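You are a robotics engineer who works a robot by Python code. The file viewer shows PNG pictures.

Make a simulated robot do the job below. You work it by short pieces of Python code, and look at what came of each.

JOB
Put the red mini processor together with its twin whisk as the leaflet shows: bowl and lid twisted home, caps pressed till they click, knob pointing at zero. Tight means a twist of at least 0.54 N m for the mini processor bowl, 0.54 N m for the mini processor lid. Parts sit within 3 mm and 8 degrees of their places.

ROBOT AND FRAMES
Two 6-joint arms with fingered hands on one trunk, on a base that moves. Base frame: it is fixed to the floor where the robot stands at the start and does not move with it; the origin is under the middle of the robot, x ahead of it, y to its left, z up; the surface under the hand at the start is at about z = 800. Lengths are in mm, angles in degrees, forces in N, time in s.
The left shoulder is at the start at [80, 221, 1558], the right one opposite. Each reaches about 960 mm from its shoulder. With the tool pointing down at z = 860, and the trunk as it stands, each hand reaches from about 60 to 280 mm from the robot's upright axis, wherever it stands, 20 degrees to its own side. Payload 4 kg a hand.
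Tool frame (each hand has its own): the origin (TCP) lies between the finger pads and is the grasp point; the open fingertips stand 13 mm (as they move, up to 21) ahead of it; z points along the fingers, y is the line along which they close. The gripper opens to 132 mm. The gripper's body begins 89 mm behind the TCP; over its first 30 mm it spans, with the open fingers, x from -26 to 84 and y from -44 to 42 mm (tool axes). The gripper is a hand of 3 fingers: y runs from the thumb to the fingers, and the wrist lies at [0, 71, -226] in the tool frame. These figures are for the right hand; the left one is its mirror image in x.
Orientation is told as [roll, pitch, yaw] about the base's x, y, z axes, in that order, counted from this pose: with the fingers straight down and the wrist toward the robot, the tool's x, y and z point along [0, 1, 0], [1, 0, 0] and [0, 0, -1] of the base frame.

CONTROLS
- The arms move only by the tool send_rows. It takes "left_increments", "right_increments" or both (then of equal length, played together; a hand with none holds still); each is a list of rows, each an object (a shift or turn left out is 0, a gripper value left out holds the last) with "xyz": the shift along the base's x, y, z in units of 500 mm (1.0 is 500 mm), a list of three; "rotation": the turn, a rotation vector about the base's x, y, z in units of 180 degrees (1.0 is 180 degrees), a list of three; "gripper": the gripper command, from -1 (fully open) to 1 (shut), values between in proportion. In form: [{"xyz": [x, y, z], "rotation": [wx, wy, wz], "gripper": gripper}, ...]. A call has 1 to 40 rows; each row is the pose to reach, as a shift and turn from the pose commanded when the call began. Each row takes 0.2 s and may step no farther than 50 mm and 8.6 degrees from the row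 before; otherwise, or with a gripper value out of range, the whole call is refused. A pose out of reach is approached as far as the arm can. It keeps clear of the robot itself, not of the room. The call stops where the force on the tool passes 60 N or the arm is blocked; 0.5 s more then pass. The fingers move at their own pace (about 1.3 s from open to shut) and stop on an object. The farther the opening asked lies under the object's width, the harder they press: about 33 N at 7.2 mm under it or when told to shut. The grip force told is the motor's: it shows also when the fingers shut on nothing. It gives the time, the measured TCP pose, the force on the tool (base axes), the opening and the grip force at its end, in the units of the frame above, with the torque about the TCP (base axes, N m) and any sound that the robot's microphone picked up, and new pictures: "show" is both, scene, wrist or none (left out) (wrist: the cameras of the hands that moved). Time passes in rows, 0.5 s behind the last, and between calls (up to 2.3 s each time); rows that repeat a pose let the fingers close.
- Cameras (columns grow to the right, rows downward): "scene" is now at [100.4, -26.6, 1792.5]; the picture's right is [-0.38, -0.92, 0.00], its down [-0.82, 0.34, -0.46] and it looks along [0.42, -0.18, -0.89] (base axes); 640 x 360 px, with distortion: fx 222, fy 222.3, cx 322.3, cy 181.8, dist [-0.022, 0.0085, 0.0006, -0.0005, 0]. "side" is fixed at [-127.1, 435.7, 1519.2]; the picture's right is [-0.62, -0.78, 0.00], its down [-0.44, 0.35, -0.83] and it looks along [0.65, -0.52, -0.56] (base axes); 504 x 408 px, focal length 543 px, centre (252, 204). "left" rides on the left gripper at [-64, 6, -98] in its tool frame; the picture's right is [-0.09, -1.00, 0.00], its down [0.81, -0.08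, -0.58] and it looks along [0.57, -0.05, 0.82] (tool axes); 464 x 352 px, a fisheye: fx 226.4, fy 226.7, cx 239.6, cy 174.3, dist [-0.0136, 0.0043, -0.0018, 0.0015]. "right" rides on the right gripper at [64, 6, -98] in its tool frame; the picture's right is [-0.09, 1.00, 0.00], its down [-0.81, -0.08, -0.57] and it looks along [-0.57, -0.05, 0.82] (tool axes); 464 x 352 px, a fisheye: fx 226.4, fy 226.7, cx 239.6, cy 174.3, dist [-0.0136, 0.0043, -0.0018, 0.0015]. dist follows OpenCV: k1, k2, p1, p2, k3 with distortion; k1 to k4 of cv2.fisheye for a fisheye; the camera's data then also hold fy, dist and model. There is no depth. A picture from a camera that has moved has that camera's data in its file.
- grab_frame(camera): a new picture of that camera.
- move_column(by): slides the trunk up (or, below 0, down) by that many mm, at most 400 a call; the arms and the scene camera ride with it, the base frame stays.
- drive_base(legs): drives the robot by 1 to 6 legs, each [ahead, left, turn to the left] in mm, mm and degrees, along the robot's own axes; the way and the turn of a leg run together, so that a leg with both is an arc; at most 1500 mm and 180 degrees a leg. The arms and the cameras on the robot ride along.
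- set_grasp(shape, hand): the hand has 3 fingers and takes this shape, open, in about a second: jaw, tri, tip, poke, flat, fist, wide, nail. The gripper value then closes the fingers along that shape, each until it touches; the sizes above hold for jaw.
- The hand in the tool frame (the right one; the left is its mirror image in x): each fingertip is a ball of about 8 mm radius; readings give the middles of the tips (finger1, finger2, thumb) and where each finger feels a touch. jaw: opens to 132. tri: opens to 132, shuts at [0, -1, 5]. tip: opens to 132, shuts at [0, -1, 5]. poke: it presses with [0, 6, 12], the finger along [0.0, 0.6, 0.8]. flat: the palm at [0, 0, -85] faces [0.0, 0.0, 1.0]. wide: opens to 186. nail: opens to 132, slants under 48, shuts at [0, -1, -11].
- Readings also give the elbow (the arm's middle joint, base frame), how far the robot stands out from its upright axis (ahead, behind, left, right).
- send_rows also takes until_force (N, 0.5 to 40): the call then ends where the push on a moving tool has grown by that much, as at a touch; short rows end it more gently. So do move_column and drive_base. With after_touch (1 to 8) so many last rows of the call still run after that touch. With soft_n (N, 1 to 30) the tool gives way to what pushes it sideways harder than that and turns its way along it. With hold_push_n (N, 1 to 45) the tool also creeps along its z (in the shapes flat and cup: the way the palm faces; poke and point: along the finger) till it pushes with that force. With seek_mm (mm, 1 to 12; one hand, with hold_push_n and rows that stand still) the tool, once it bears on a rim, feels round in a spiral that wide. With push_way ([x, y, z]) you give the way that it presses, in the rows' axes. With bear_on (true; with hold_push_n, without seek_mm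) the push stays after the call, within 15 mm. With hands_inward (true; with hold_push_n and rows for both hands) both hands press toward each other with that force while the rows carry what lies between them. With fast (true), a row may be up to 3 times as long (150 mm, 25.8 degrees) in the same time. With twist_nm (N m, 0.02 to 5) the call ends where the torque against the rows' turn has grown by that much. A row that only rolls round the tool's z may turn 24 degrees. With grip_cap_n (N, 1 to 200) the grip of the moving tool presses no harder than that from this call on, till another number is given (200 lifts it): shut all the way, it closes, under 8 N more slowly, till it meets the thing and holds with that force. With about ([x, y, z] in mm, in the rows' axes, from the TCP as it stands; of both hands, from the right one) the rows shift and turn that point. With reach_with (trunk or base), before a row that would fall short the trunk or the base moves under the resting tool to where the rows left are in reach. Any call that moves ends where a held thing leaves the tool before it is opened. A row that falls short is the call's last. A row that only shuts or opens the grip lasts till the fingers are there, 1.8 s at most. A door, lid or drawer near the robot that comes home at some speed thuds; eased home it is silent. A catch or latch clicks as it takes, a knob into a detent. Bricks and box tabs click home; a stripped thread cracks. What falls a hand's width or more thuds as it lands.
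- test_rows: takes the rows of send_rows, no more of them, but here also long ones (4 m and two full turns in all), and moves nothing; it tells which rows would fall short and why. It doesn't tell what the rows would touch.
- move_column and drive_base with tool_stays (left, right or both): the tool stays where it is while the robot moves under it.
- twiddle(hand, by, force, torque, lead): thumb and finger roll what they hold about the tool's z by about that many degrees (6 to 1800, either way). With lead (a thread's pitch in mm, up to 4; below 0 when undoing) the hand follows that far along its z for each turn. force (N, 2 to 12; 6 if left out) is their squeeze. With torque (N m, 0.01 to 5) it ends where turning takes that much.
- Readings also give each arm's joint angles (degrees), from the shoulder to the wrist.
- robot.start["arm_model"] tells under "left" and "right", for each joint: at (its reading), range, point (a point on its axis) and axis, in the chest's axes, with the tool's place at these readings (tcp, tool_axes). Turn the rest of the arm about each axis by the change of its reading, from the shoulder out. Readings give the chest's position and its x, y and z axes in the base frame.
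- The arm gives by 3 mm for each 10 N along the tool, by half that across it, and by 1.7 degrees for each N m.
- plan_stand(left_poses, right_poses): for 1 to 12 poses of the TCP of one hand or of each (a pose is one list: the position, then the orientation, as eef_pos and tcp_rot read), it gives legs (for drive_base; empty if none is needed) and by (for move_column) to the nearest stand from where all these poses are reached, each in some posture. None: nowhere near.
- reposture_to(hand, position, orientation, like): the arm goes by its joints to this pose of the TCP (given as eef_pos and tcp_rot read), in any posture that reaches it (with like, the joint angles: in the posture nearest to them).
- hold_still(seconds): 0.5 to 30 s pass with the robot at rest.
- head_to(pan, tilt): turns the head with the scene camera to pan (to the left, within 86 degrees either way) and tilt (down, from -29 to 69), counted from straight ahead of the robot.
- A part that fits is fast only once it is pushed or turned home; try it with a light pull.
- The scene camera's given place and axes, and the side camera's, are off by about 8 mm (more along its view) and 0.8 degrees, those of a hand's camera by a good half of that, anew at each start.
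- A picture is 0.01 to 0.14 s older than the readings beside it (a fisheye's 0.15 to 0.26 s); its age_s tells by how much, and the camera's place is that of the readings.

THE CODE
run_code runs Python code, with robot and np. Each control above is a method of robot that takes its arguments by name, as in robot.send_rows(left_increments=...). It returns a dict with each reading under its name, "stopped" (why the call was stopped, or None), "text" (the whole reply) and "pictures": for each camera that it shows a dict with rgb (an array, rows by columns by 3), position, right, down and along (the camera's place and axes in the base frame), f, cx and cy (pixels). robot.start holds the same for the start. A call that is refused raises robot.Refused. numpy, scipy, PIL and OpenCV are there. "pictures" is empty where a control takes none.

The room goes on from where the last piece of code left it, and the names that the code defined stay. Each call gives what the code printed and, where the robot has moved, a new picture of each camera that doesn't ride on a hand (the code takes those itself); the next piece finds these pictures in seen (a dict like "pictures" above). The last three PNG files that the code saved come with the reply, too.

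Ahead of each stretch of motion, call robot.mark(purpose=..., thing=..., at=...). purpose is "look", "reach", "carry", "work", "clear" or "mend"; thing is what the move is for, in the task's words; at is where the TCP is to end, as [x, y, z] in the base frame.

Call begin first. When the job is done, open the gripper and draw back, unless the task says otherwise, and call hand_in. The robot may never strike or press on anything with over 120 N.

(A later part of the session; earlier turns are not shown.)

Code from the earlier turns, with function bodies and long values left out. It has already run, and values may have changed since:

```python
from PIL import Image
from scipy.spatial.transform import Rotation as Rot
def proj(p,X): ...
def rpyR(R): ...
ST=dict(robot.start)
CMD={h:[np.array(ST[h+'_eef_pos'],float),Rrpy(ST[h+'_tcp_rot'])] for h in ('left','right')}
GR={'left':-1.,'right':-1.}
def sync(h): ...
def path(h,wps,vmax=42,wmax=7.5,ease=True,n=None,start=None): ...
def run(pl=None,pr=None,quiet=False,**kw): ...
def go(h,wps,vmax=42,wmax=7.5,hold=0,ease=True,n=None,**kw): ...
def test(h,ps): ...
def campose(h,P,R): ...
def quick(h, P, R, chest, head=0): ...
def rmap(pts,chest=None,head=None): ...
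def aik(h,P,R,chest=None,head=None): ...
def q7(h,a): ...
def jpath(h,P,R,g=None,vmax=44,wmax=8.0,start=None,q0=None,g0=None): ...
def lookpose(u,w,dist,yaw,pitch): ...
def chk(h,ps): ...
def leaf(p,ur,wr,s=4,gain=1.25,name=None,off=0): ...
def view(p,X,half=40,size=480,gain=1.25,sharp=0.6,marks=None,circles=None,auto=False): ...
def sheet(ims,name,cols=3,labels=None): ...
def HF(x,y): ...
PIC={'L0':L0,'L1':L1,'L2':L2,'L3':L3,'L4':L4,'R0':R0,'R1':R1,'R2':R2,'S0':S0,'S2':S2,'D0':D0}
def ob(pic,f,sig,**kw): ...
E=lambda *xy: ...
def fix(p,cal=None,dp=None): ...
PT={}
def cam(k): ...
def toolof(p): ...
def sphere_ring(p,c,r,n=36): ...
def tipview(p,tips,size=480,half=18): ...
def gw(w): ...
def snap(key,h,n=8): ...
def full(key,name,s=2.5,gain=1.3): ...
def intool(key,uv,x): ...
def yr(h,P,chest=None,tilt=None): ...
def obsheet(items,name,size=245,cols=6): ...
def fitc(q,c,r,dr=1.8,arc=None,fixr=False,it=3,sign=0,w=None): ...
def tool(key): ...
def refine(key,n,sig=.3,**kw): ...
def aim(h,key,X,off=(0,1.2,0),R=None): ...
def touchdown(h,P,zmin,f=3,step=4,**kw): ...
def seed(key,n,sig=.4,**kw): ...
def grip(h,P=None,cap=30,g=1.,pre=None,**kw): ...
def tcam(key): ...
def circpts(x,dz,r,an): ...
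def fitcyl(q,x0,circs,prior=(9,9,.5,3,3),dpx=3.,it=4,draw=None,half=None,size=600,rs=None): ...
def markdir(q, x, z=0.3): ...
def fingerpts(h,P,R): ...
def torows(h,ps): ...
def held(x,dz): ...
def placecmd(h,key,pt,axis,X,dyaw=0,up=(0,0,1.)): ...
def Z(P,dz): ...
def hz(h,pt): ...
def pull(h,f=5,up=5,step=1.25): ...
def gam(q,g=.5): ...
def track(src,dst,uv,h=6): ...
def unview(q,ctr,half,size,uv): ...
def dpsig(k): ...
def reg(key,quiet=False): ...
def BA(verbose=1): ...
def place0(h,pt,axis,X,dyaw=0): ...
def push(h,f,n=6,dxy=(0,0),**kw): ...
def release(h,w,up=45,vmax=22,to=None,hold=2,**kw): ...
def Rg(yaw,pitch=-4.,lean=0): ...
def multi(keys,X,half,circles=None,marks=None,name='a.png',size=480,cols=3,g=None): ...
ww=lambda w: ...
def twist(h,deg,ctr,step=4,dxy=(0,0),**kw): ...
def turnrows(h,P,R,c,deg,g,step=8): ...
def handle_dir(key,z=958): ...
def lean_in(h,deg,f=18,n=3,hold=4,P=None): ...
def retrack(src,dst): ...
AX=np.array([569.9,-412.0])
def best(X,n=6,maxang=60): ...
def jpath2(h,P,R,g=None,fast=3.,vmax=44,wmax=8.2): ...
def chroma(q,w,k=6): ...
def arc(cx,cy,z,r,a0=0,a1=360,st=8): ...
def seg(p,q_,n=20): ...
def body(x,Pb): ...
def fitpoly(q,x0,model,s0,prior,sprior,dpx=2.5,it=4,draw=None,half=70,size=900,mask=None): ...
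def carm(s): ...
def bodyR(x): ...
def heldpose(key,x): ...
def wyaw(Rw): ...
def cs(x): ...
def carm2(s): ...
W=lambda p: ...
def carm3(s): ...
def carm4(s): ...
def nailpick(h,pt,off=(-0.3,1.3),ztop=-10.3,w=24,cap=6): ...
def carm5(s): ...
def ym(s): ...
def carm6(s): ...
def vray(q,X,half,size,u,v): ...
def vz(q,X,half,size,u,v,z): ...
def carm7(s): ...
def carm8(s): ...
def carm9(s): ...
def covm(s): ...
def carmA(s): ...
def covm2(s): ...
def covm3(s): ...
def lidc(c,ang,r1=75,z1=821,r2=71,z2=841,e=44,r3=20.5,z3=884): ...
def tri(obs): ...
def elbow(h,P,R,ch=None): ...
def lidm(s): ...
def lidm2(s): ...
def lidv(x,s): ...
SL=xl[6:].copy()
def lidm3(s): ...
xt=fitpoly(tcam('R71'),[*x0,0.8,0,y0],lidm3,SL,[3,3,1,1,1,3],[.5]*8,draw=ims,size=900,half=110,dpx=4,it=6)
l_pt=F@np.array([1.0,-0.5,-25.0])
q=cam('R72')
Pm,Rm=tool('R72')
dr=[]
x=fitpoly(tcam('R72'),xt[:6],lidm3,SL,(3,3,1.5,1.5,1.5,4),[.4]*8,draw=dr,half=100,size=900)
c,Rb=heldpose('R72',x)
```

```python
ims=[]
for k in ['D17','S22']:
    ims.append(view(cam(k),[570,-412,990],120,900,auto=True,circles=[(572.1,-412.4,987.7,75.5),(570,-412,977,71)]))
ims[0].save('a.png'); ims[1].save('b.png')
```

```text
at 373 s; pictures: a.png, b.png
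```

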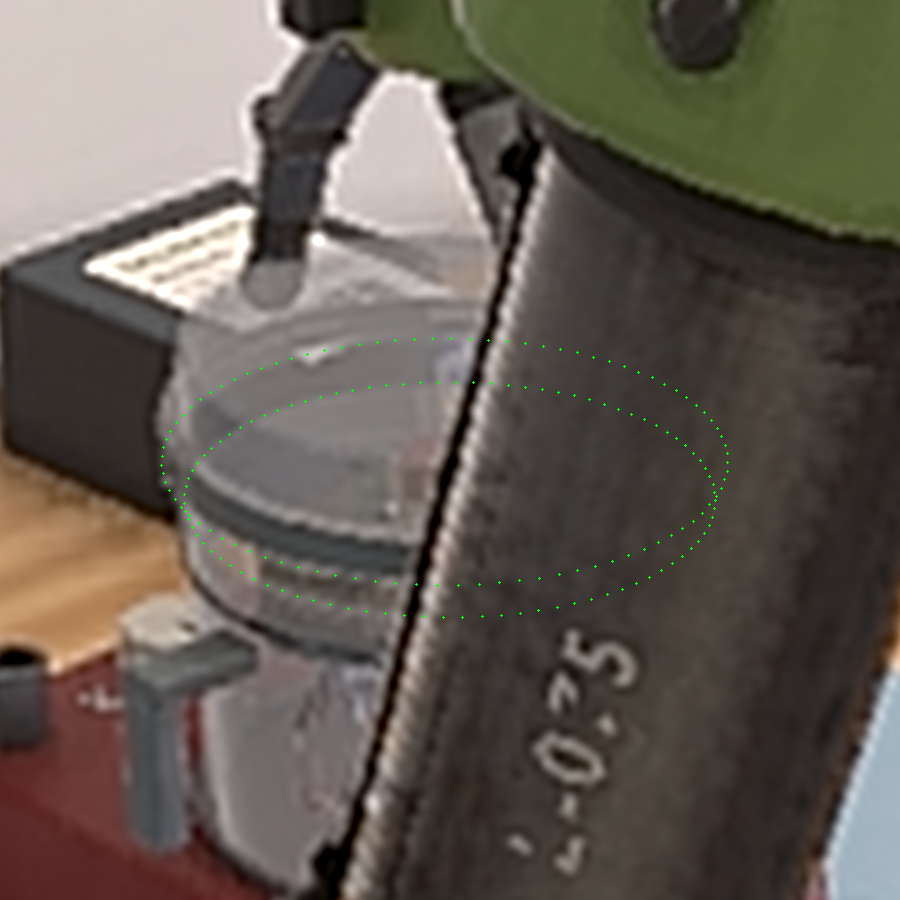

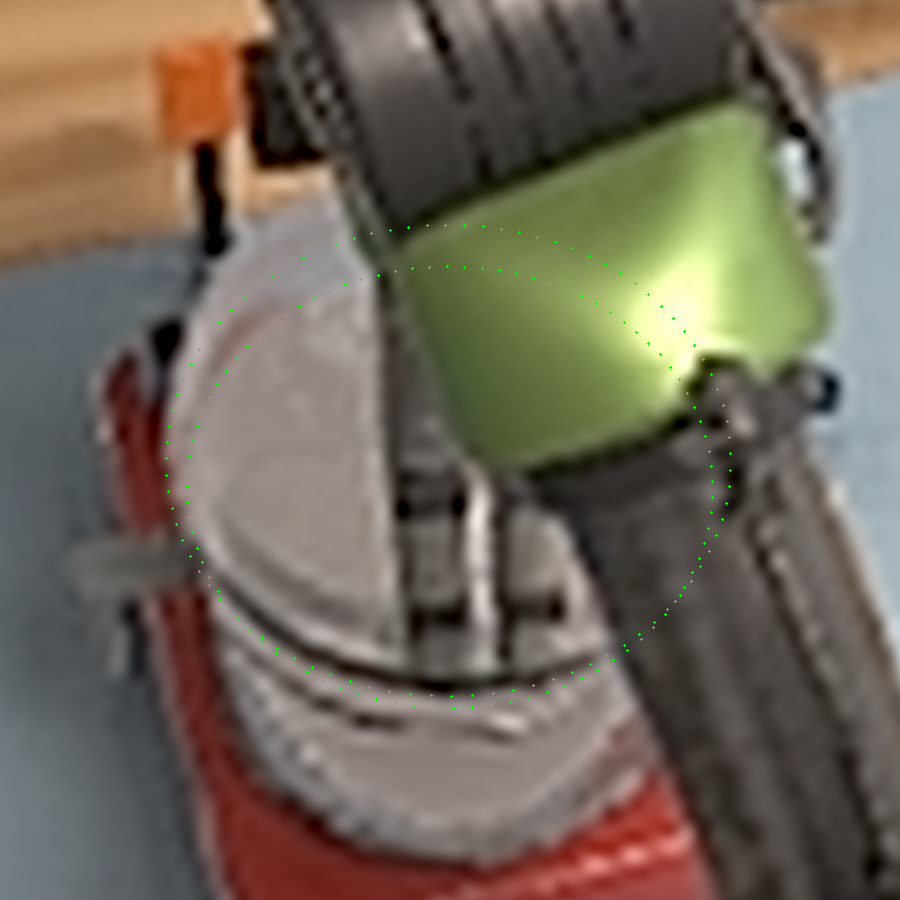

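```python
robot.mark(purpose='carry',thing='mini processor lid',at=[570,-412,995])
P=CMD['right'][0]+np.array([-2.1,0.2,0])
r=touchdown('right',P,988,f=5,step=3)
print(r['text'][:1500])
```

```text
t=375.0 stop=stopped in row 8 (right hand): the force on the tool changed by as much as was asked; the commanded pose now lies on the row's line, as far along as the tool got
 right pos [571.4, -409.2, 992.9] rot [-0.4, -1.1, 166.5] F [4.5, 1.5, -0.5] T [0.01, 0.34, 0.02] w 147.1 g 29.8 q [-12.7, 5.8, 0.0, 120.1, -13.4, -88.9, -162.1]
  right_touch: [[10.9, 71.4, 3.3], [-9.4, 71.1, -3.7], [2.3, -72.3, -4.3]]
  right joints allow a turn about the tool's z of: [60.0, -10.0]
  stopped in row 8 (right hand): the force on the tool changed by as much as was asked; the commanded pose now lies on the row's line, as far along as the tool got
time_s: 375.0
left_eef_pos: [606.4, 147.2, 899.7]
left_tcp_rot: [0.0, -3.0, -143.9]
left_ft_force: [-0.6, 0.9, 0.1]
left_torque: [-0.01, 0.02, 0.01]
left_width: 61.2
left_grasp_force: 0.1
left_shape: jaw
left_fingertips: [[-12.1, 38.8, 5.4], [12.7, 38.6, 4.8], [0.1, -39.6, 3.8]]
left_joint angles: [21.7, 5.9, 0.0, 103.5, -11.5, -74.0, -161.7]
left_elbow: [237.8, 12.0, 1054.3]
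right_eef_pos: [571.4, -409.2, 992.9]
right_tcp_rot: [-0.4, -1.1, 166.5]
right_ft_force: [4.5, 1.5, -0.5]
right_torque: [0.01, 0.34, 0.02]
right_width: 147.1
right_grasp_force: 29.8
right_shape: wide
right_fingertips: [[11.7, 77.6, 3.4], [-11.3, 77.0, 3.3], [-0.4, -79.6, 1.4]]
right_touch: [[10.9, 71.4, 3.3], [-9.4, 71.1, -3.7], [2.3, -72.3, -4.3]]
right_joint angles: [-12.7, 5.8, 0.0, 120.1, -13.4, -88.9, -162.1]
right_elbow: [202.9, -439.6, 1051.2]
right joints allow a turn about the tool's z of: [60.0, -10.0]
trunk travel left (down, up): [-674.0, 166.0]
robot x, y, heading: [67.0, -226.7, -4.6]
stands out: [606.0, 290.0, 486.0, 305.0]
chest position: [70.8, -223.4, 1421.5]
chest axes: [[0.9973, -0.073, -0.0029], [0.073, 0.9973, -0.0008], [0.003, 0.0006, 1.0]]
head pan, tilt: [-22.4, 62.5]
stopped in row 8 (right hand): the force on the tool changed by as much as was asked; the commanded pose now lies on the row's line, as far along as the tool got
at 375 s; pictures: scene, side
```

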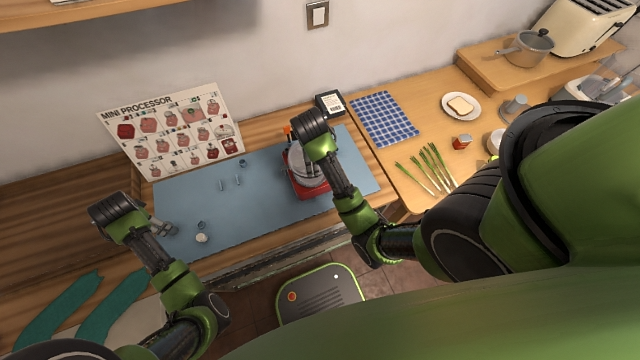

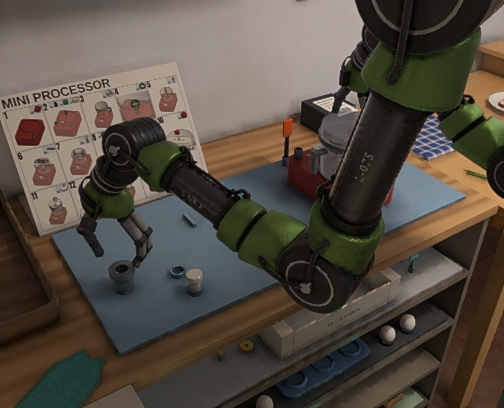

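```python
print(CMD['right'][0], rpyR(CMD['right'][1]))
snap('R73','right'); snap('D18','side'); snap('S23','scene')
full('R73','a.png')
view(cam('D18'),[570,-412,980],120,900,auto=True,circles=[(570,-412,968,75.5),(570,-412,1001,71.7)]).save('b.png')
view(cam('S23'),[570,-412,980],120,900,auto=True,circles=[(570,-412,968,75.5),(570,-412,1001,71.7)]).save('c.png')
```

```text
[ 571.4 -409.2  992.9] [ -0.4  -1.1 166.5]
R73 tcp [ 571.2 -410.   993.2] read-cam [ 0.4  1.6 -0.7] tcp-cmd [-0.2 -0.8  0.3]
at 375 s; pictures: a.png, b.png, c.png
```

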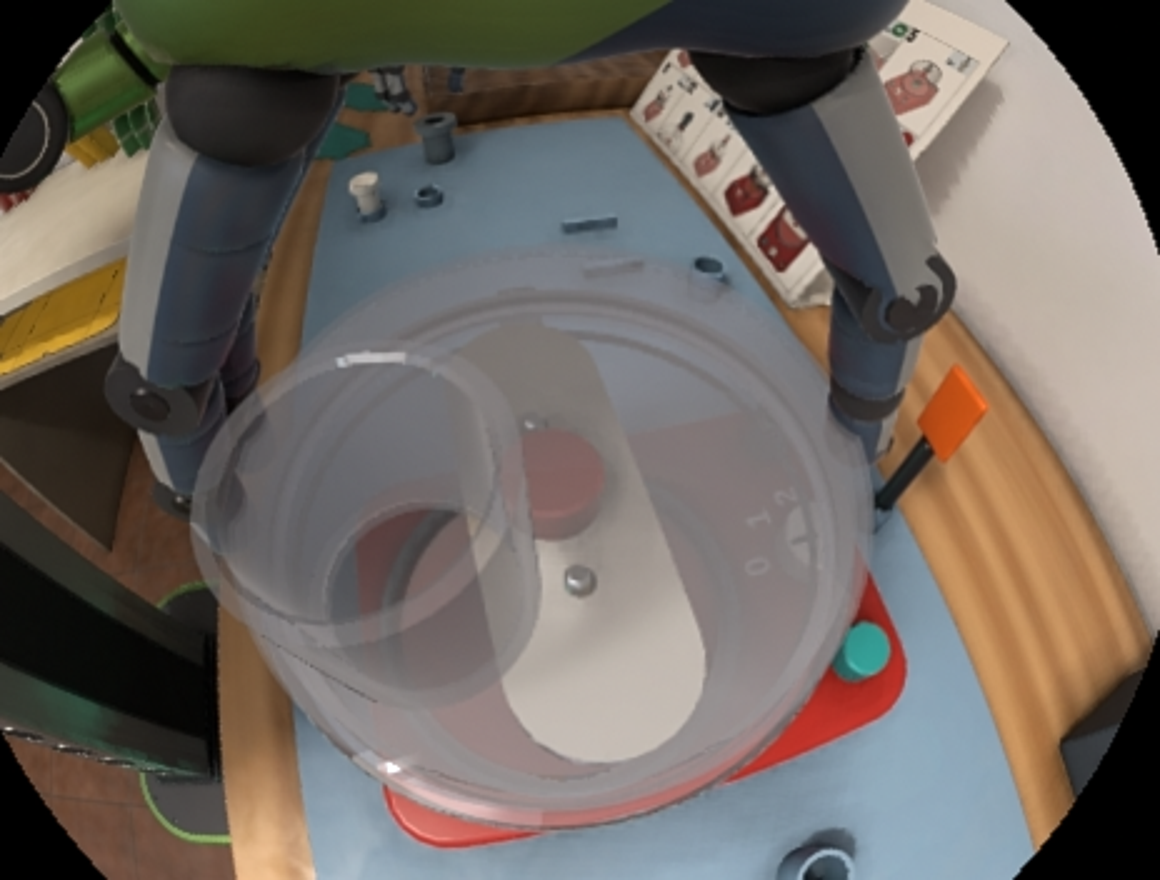

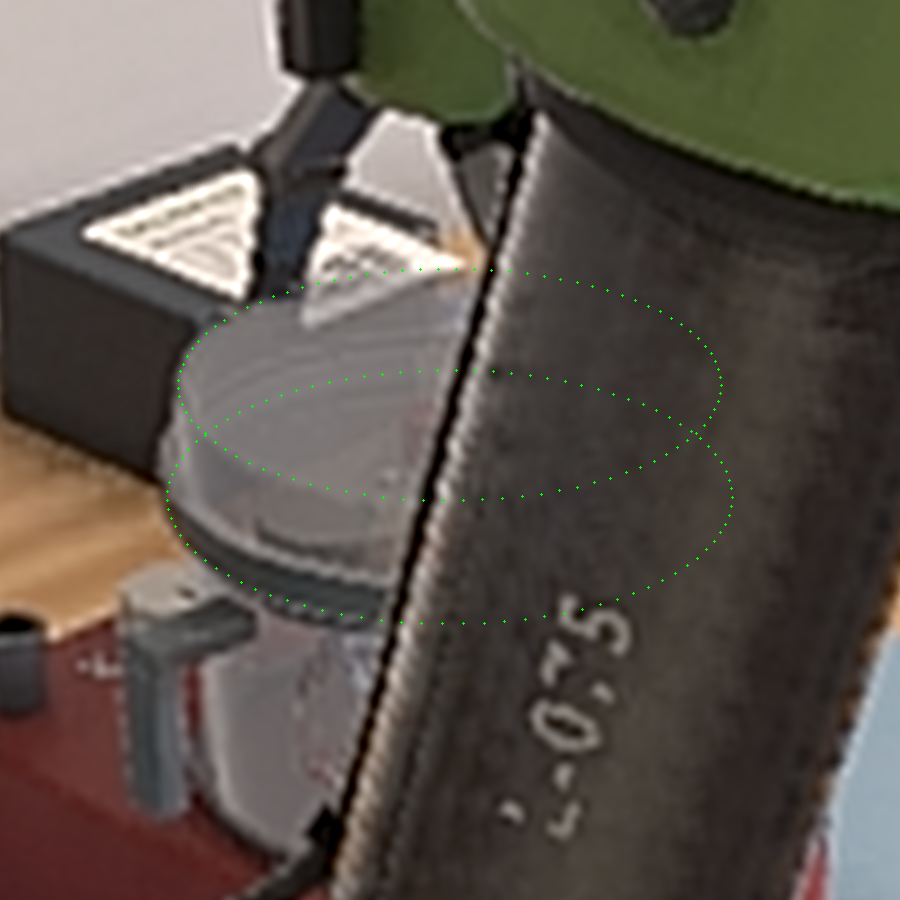

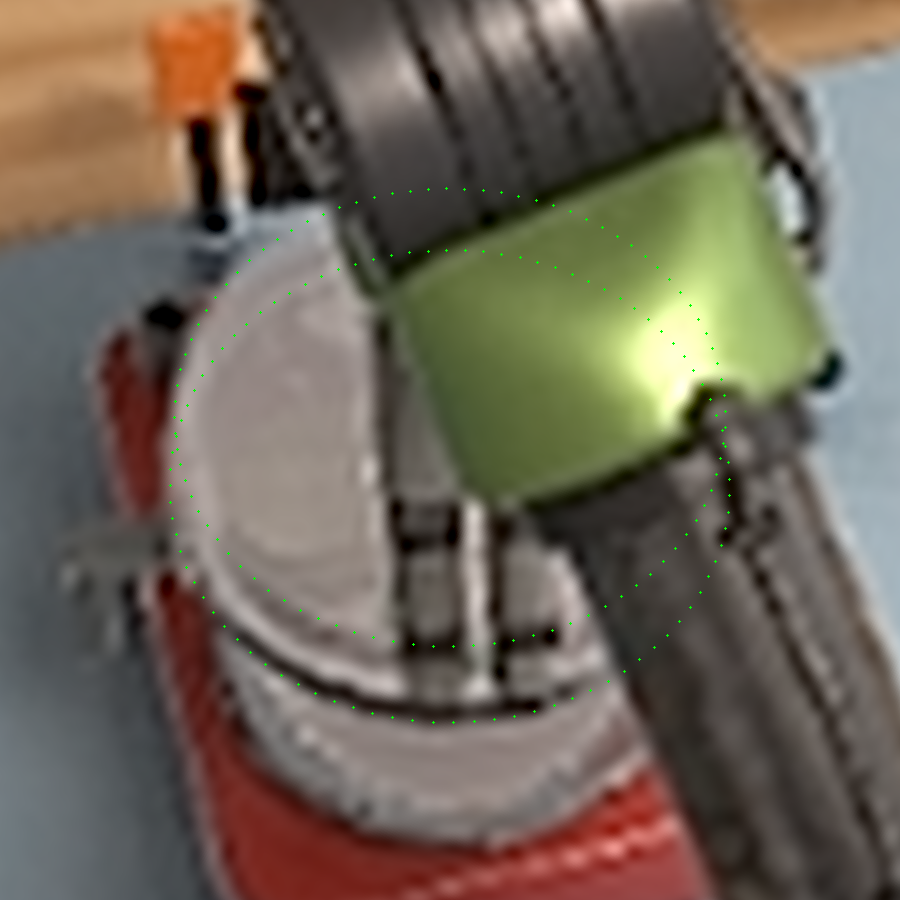

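```python
ob('R73',HF,.7,pusher=(435,120),inner=(364,181),d0=(757,567),tealP=(868,645))
reg('R73'); Pm,Rm=tool('R73'); print(Pm.round(1),rpyR(Rm).round(2),(Pm+Rm@l_pt).round(1))
dr=[]
x=fitpoly(tcam('R73'),xt[:6],lidm3,SL,(3,3,1.5,1.5,1.5,4),[.4]*8,draw=dr,half=100,size=900)
c,Rb=heldpose('R73',x); print('lid',c.round(1),Rb[:,2].round(4),np.degrees(np.arctan2(Rb[1,0],Rb[0,0])).round(1))
```

```text
R73 dp [-0.74  0.06 -0.16  0.03  0.06  0.01] {'pusher': (0.3, -0.3), 'inner': (-0.1, 0.6), 'd0': (-0.0, 0.6), 'tealP': (0.5, -0.9)}
[ 570.3 -409.9  993.1] [ -0.33  -1.17 166.53] [ 569.1 -410.5  968.1]
fit [  0.74   0.49 -25.63   0.96   0.99 -40.  ] shape [73.76 71.6  32.3  40.56 19.57 74.81 30.95 22.56] sd [0.28 0.29 0.43 0.21 0.27 0.86] cost/n 0.15
lid [ 570.2 -410.5  967.4] [-0.0018 -0.0233  0.9997] -143.5
at 375 s; pictures: none, as the robot has not moved
```

```python
robot.mark(purpose='work',thing='mini processor lid (twist home)',at=[570,-412,993])
Pc,Rc=PIC['R72']['cmd']; Pc=Pc+np.array([-2.1,0.2,0]); Pc[2]=992.7
CMD['right']=[Pc.copy(),Rc.copy()]
Rt=Rot.from_rotvec(np.radians([0,0.7,0])).as_matrix()@Rc
P1=Pc+[0.8,0.3,0]; ctr=P1+Rt@np.array([0.9,0.2,25])
ps=[]
for a in np.r_[0,0,np.arange(2.5,56,2.5)]:
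    D=Rot.from_euler('z',-a,degrees=True).as_matrix(); ps.append([ctr+D@(P1-ctr),D@Rt,GR['right']])
print(chk('right',ps),ctr)
r=run(None,ps,hold_push_n=15,push_way=[0,0,-1],twist_nm=.55)
```

```text
right reach margin 249 bend max 111 roll -162..-118
True [ 568.6098202 -411.4744364  967.711225 ]
t=380.2 stop=None
 right pos [572.3, -411.5, 992.6] rot [-0.1, -1.2, 116.3] F [6.0, -2.0, 13.2] T [0.09, 0.2, 2.33] w 146.7 g 30.4 q [-17.7, 12.0, 0.0, 111.7, -40.1, -108.3, -121.0]
  right_touch: [[10.6, 73.0, 2.7], [-11.7, 71.5, 4.1], [1.6, -72.4, -3.6]]
  right joints allow a turn about the tool's z of: [0.0, -60.0]
at 380 s; pictures: scene, side
```

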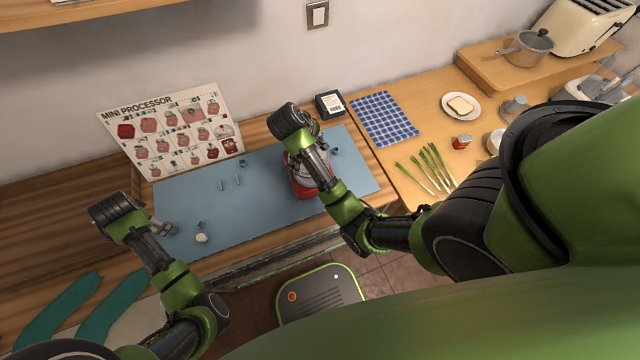

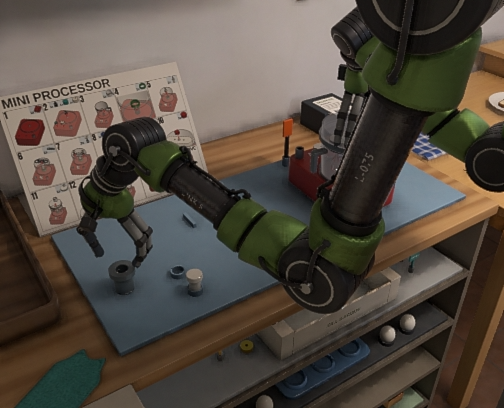

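```python
print(r['text'])
snap('R74','right'); snap('D19','side'); snap('S24','scene')
full('R74','a.png')
view(cam('D19'),[600,-412,930],160,900,auto=True).save('b.png')
view(cam('D18'),[600,-412,930],160,900,auto=True).save('c.png')
```

```text
time_s: 380.2
left_eef_pos: [605.9, 147.3, 899.9]
left_tcp_rot: [0.0, -3.0, -143.9]
left_ft_force: [0.3, -0.7, -0.3]
left_torque: [-0.01, -0.01, -0.03]
left_width: 61.2
left_grasp_force: 0.1
left_shape: jaw
left_fingertips: [[-12.1, 38.8, 5.4], [12.7, 38.6, 4.8], [0.1, -39.6, 3.8]]
left_joint angles: [21.7, 5.9, 0.0, 103.4, -11.5, -74.0, -161.7]
left_elbow: [237.8, 12.0, 1054.3]
right_eef_pos: [572.3, -411.5, 992.6]
right_tcp_rot: [-0.1, -1.2, 116.3]
right_ft_force: [6.0, -2.0, 13.2]
right_torque: [0.09, 0.2, 2.33]
right_width: 146.7
right_grasp_force: 30.4
right_shape: wide
right_fingertips: [[11.2, 78.0, 3.0], [-11.3, 77.0, 3.3], [-0.4, -79.6, 1.4]]
right_touch: [[10.6, 73.0, 2.7], [-11.7, 71.5, 4.1], [1.6, -72.4, -3.6]]
right_joint angles: [-17.7, 12.0, 0.0, 111.7, -40.1, -108.3, -121.0]
right_elbow: [243.5, -425.1, 1063.8]
right joints allow a turn about the tool's z of: [0.0, -60.0]
trunk travel left (down, up): [-674.0, 166.0]
robot x, y, heading: [66.9, -226.8, -4.6]
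stands out: [575.0, 290.0, 486.0, 310.0]
chest position: [70.6, -223.7, 1420.4]
chest axes: [[0.9973, -0.0729, -0.0023], [0.0729, 0.9973, -0.0008], [0.0023, 0.0007, 1.0]]
head pan, tilt: [-22.4, 62.5]
R74 tcp [ 572.4 -411.8  992.1] read-cam [-0.2  0.6  1. ] tcp-cmd [ 0.1 -0.3 -0.5]
at 380 s; pictures: a.png, b.png, c.png
```

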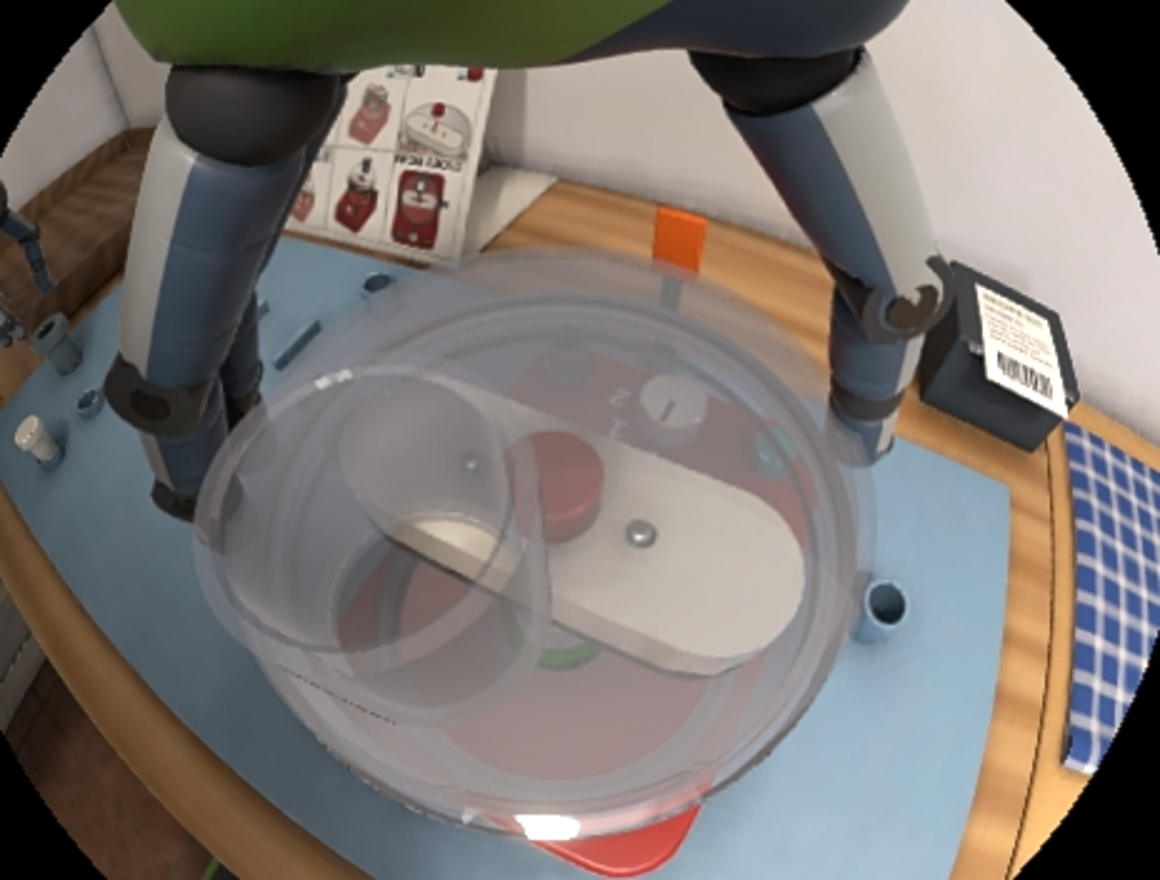

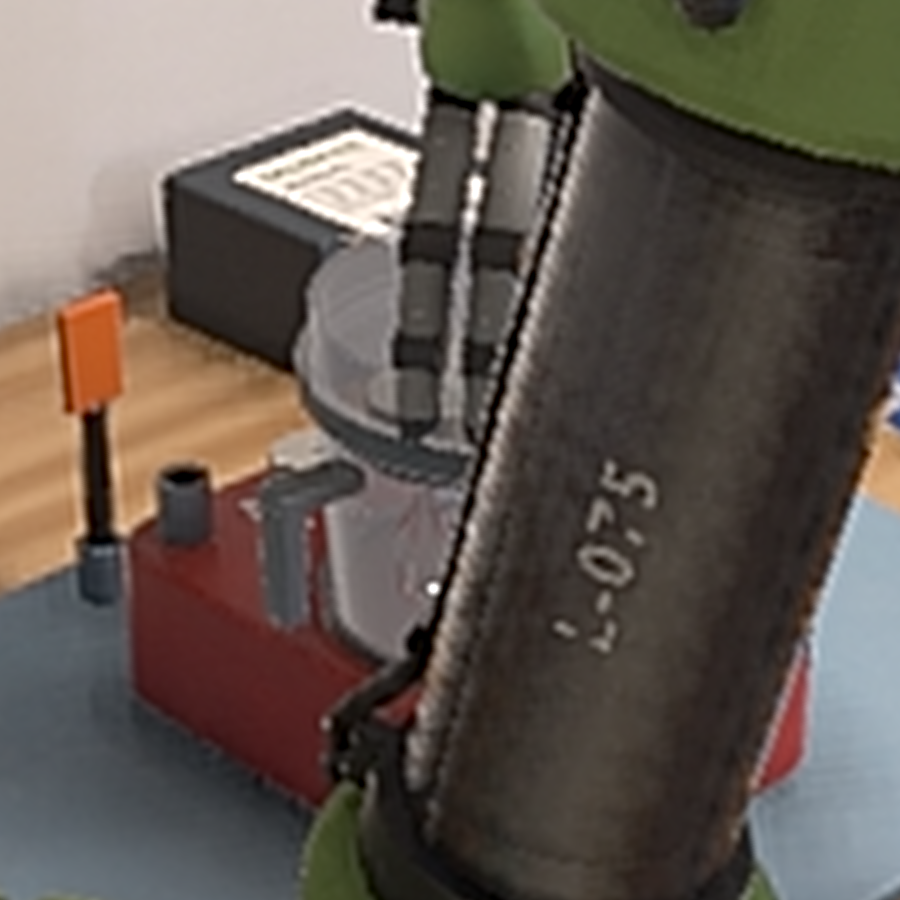

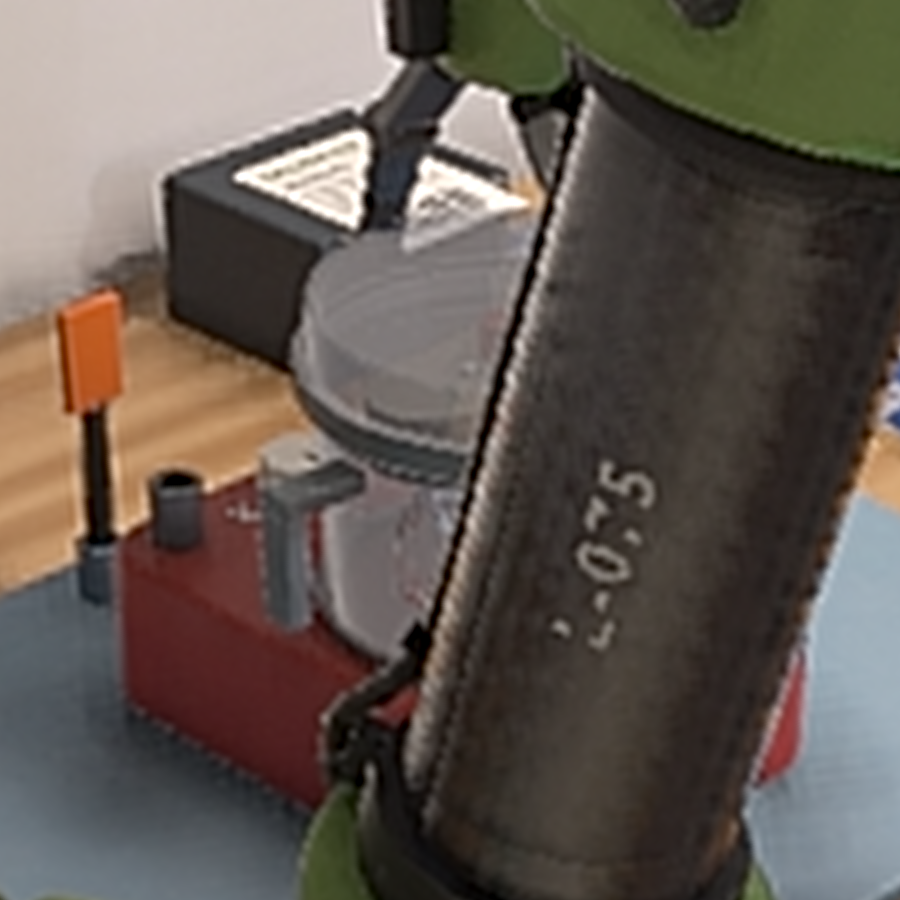

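```python
ob('R74',HF,.7,pusher=(53,325),inner=(29,432))
reg('R74')
X=[765,-412,900]
ims=[view(cam(k),X,90,600,auto=True) for k in ['R72','R73','R74','D19','S23']]
W_=Image.new('RGB',(1800,1200))
for i,im in enumerate(ims): W_.paste(im,((i%3)*600,(i//3)*600))
W_.save('a.png')
print([ (k,np.round(cam(k)['position'])) for k in PIC if k[0] in 'RL' and np.linalg.norm(cam(k)['position']-X)<260])
```

```text
R74 dp [-0.59  0.37  0.47  0.1   0.04  0.24] {'pusher': (2.6, -2.3), 'inner': (0.6, 1.4)}
[('R7', array([ 737., -460., 1062.])), ('R8', array([ 744., -458., 1001.])), ('R9', array([ 744., -458., 1002.])), ('R10', array([ 744., -456., 1038.])), ('R12', array([ 605., -594.,  934.])), ('R13', array([ 610., -477., 1048.])), ('R14', array([ 610., -476., 1048.])), ('R15', array([ 630., -470., 1022.])), ('R16', array([ 629., -470., 1004.])), ('R17', array([ 628., -470., 1001.])), ('R18', array([ 618., -552., 1060.])), ('R19', array([ 608., -471., 1047.])), ('R20', array([ 631., -459., 1018.])), ('L11', array([ 679., -410., 1039.])), ('L12', array([ 679., -412., 1001.])), ('L13', array([ 665., -410., 1020.])), ('L14', array([ 666., -410., 1020.])), ('L15', array([ 666., -412., 1045.])), ('L20', array([ 588., -355., 1076.])), ('R25', array([ 756., -654.,  938.])), ('R26', array([ 756., -653.,  932.])), ('R27', array([ 621., -460., 1065.])), ('R28', array([ 621., -460., 1019.])), ('R29', array([ 623., -459., 1019.])), ('R30', array([ 623., -459., 1019.])), ('R31', array([ 619., -463., 1005.])), ('R32', array([ 619., -460., 1003.])), ('R60', array([ 572., -442., 1068.])), ('L54', array([ 571., -373., 1067.])), ('L61', array([ 726., -216.,  935.]))]
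at 380 s; pictures: a.png
```

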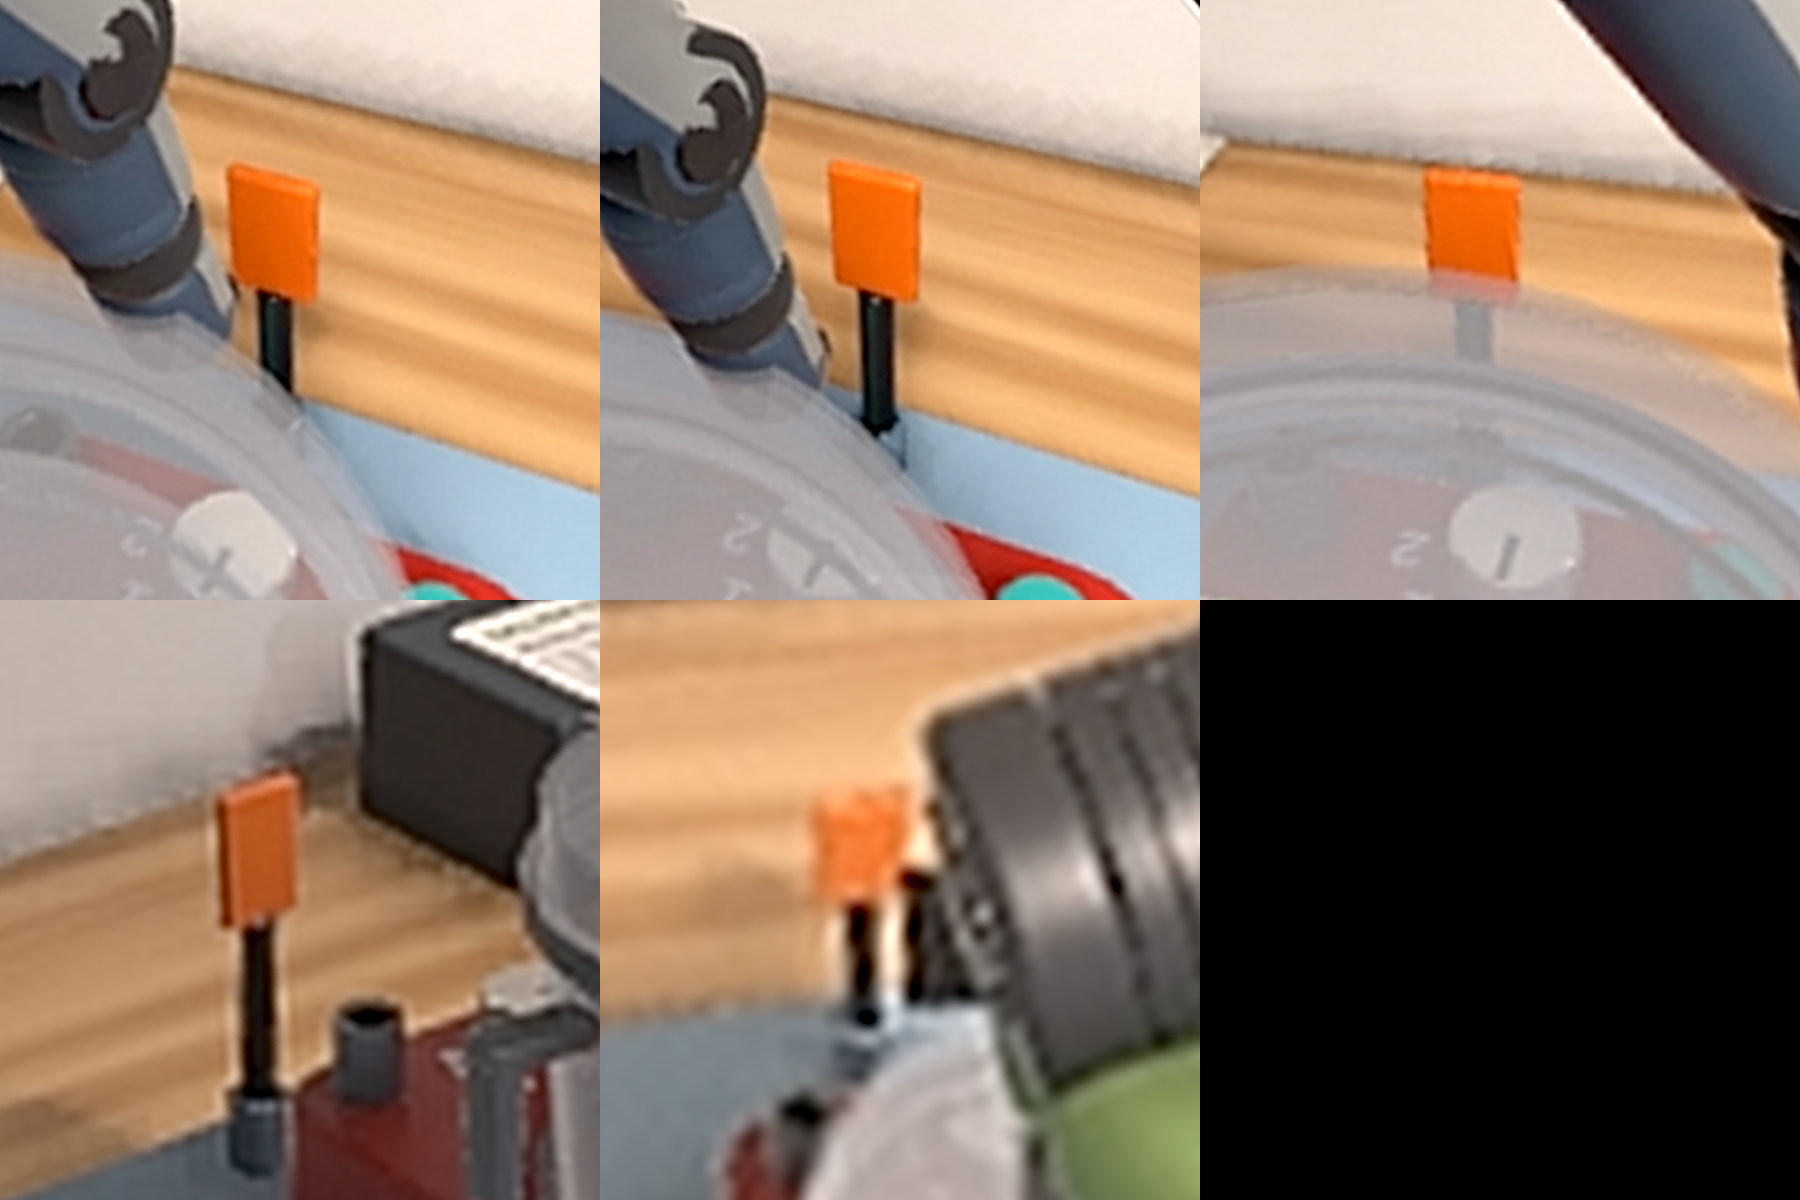

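```python
X=[762,-402,890]
ks=best([762,-402,930],n=30,maxang=62); print(ks)
multi(ks[:12],X,85,size=480,cols=4)
```

```text
['R8', 'R9', 'R10', 'L14', 'L13', 'L11', 'R7', 'L15', 'L20', 'R60', 'L60', 'L37', 'L36', 'L31', 'L30', 'R18', 'L65', 'L57', 'L23', 'R50', 'L22', 'R33', 'L67', 'R66', 'L66', 'L19', 'R59', 'R11', 'L53', 'L35']
at 380 s; pictures: a.png
```

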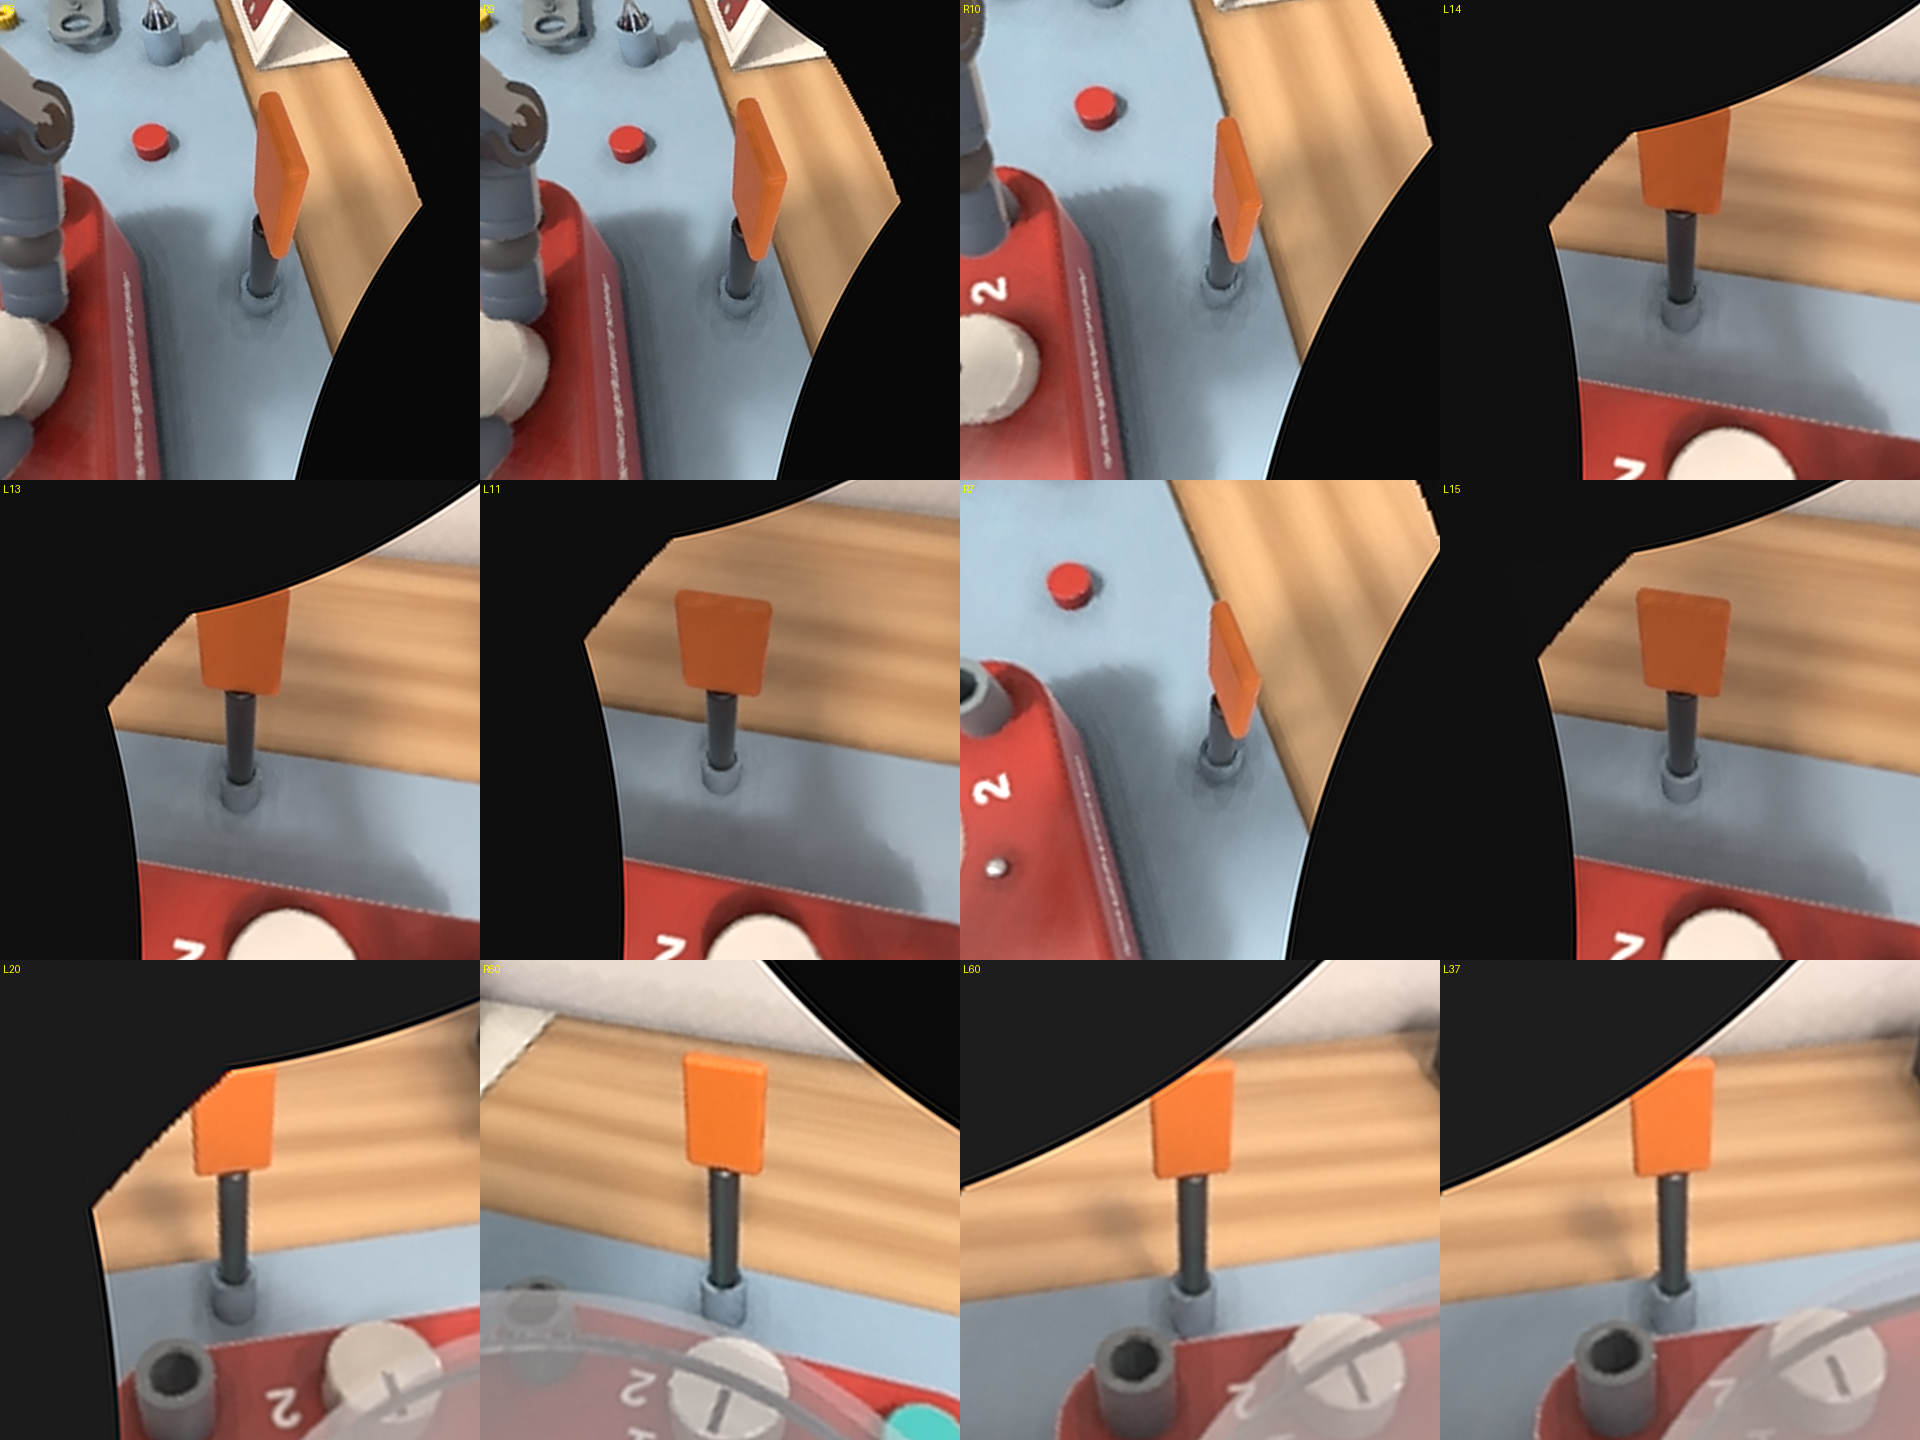

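```python
X=[762,-402,890]; o=lambda k,u,v:(k,X,85,480,u%480,v%480)
tl=tri([o('R8',270,97),o('R10',1227,121),o('R7',1220,605),o('L11',678,596),o('L15',1639,593),o('R60',686,1056)])
tr=tri([o('R8',298,172),o('R10',1251,200),o('R7',1251,678),o('L11',770,605),o('L15',1729,604),o('R60',767,1065)])
br=tri([o('R8',279,254),o('R10',1237,259),o('R7',1239,735),o('L11',759,692),o('L15',1719,693),o('R60',761,1171)])
hb=tri([o('R8',261,287),o('R10',1220,282),o('R7',1220,761),o('L11',721,764),o('L15',1681,769),o('R60',723,1283)])
print(tl.round(1),tr.round(1),br.round(1),hb.round(1)); d=tl-tr; print(np.linalg.norm(d),np.degrees(np.arctan2(d[1],d[0])),(tl+tr)/2)
full('L68','b.png')
```

```text
[ 773.7 -389.1  938.5] [ 770.8 -414.7  940.8] [ 770.7 -414.8  897.7] [ 771.7 -402.4  832.2]
25.943345653064526 83.48500267104798 [ 772.28347589 -401.89361228  939.69292914]
at 380 s; pictures: b.png
```

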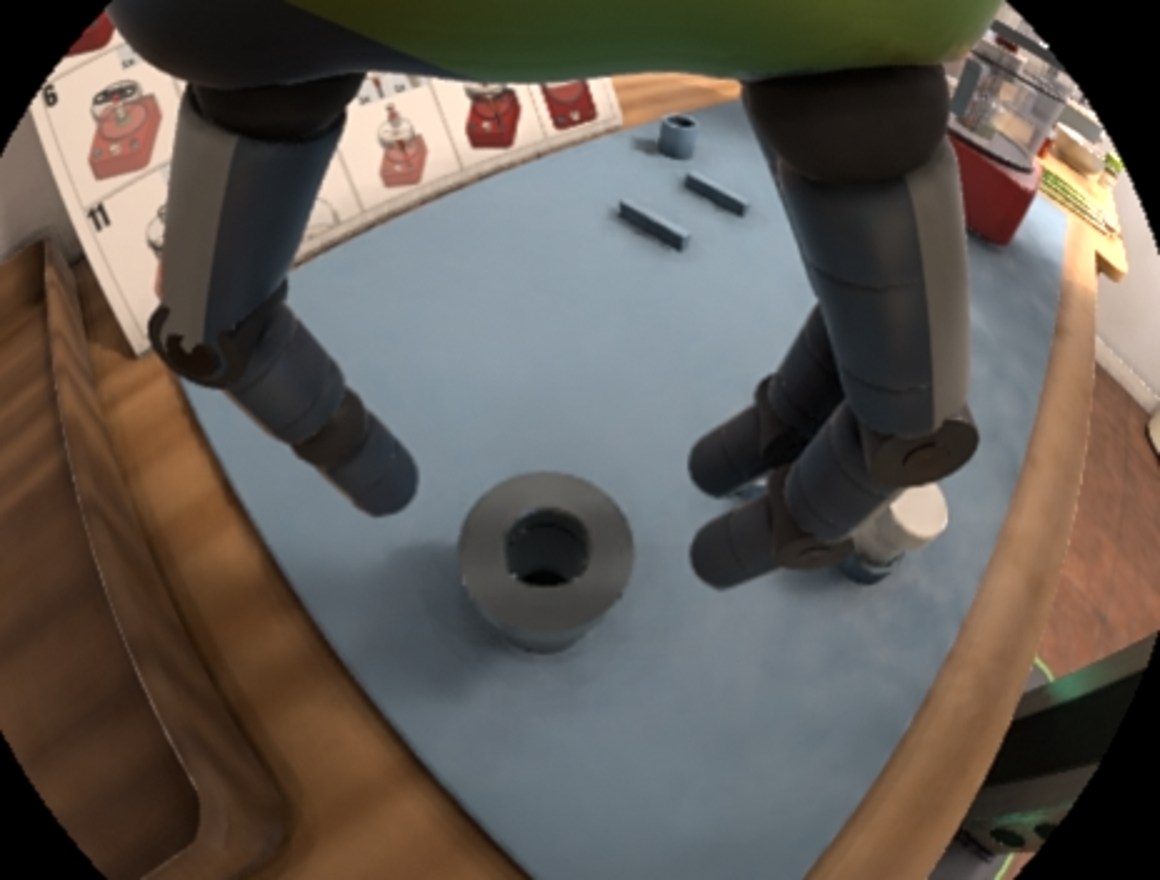

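```python
dr=[]
xp=fitcyl(cam('L68'),[606.3,146.4,862.2],[(0,22,(-110,110)),(0,10.5,(0,360))],prior=(4,4,.5,.5,.5),rs=1.5,draw=dr,half=45,size=600)
ks=best([606,146,840],n=8,maxang=65); print(ks)
ims=dr+[view(cam(k),[606.3,146.4,840],45,600,auto=True) for k in ks[:5]]
sheet(ims,'a.png',3,['fit']+ks[:5])
for nm,h,P in [('spat hov','right',(772,-402,985)),('spat','right',(772,-402,925)),('sock hov','right',(692,-367,1040)),('sock','right',(692,-367,998)),('pusher','left',(606,146,860)),('chute','left',(529,-407,1110)),('chute2','left',(529,-407,1055)),('inner','left',(521,46,852))]:
    print(nm,yr(h,P))
```

```text
fit [607.47 146.29 862.25   0.04  -0.13] dr [1.94 1.27] sd [0.17 0.2  0.5  0.44 0.44] cost/n 0.12
['L28', 'L27', 'L68', 'L55', 'L10', 'L25', 'L9', 'L26']
spat hov  +62..175 -193..307
spat  +82..176 -192..287
sock hov  +102..178 -199..274
sock  +94..178 -198..282
pusher  +91..192 -207..308
chute  +66..120 -145..199
chute2  +54..121 -144..211
inner  +87..181 -196..290
at 380 s; pictures: a.png
```

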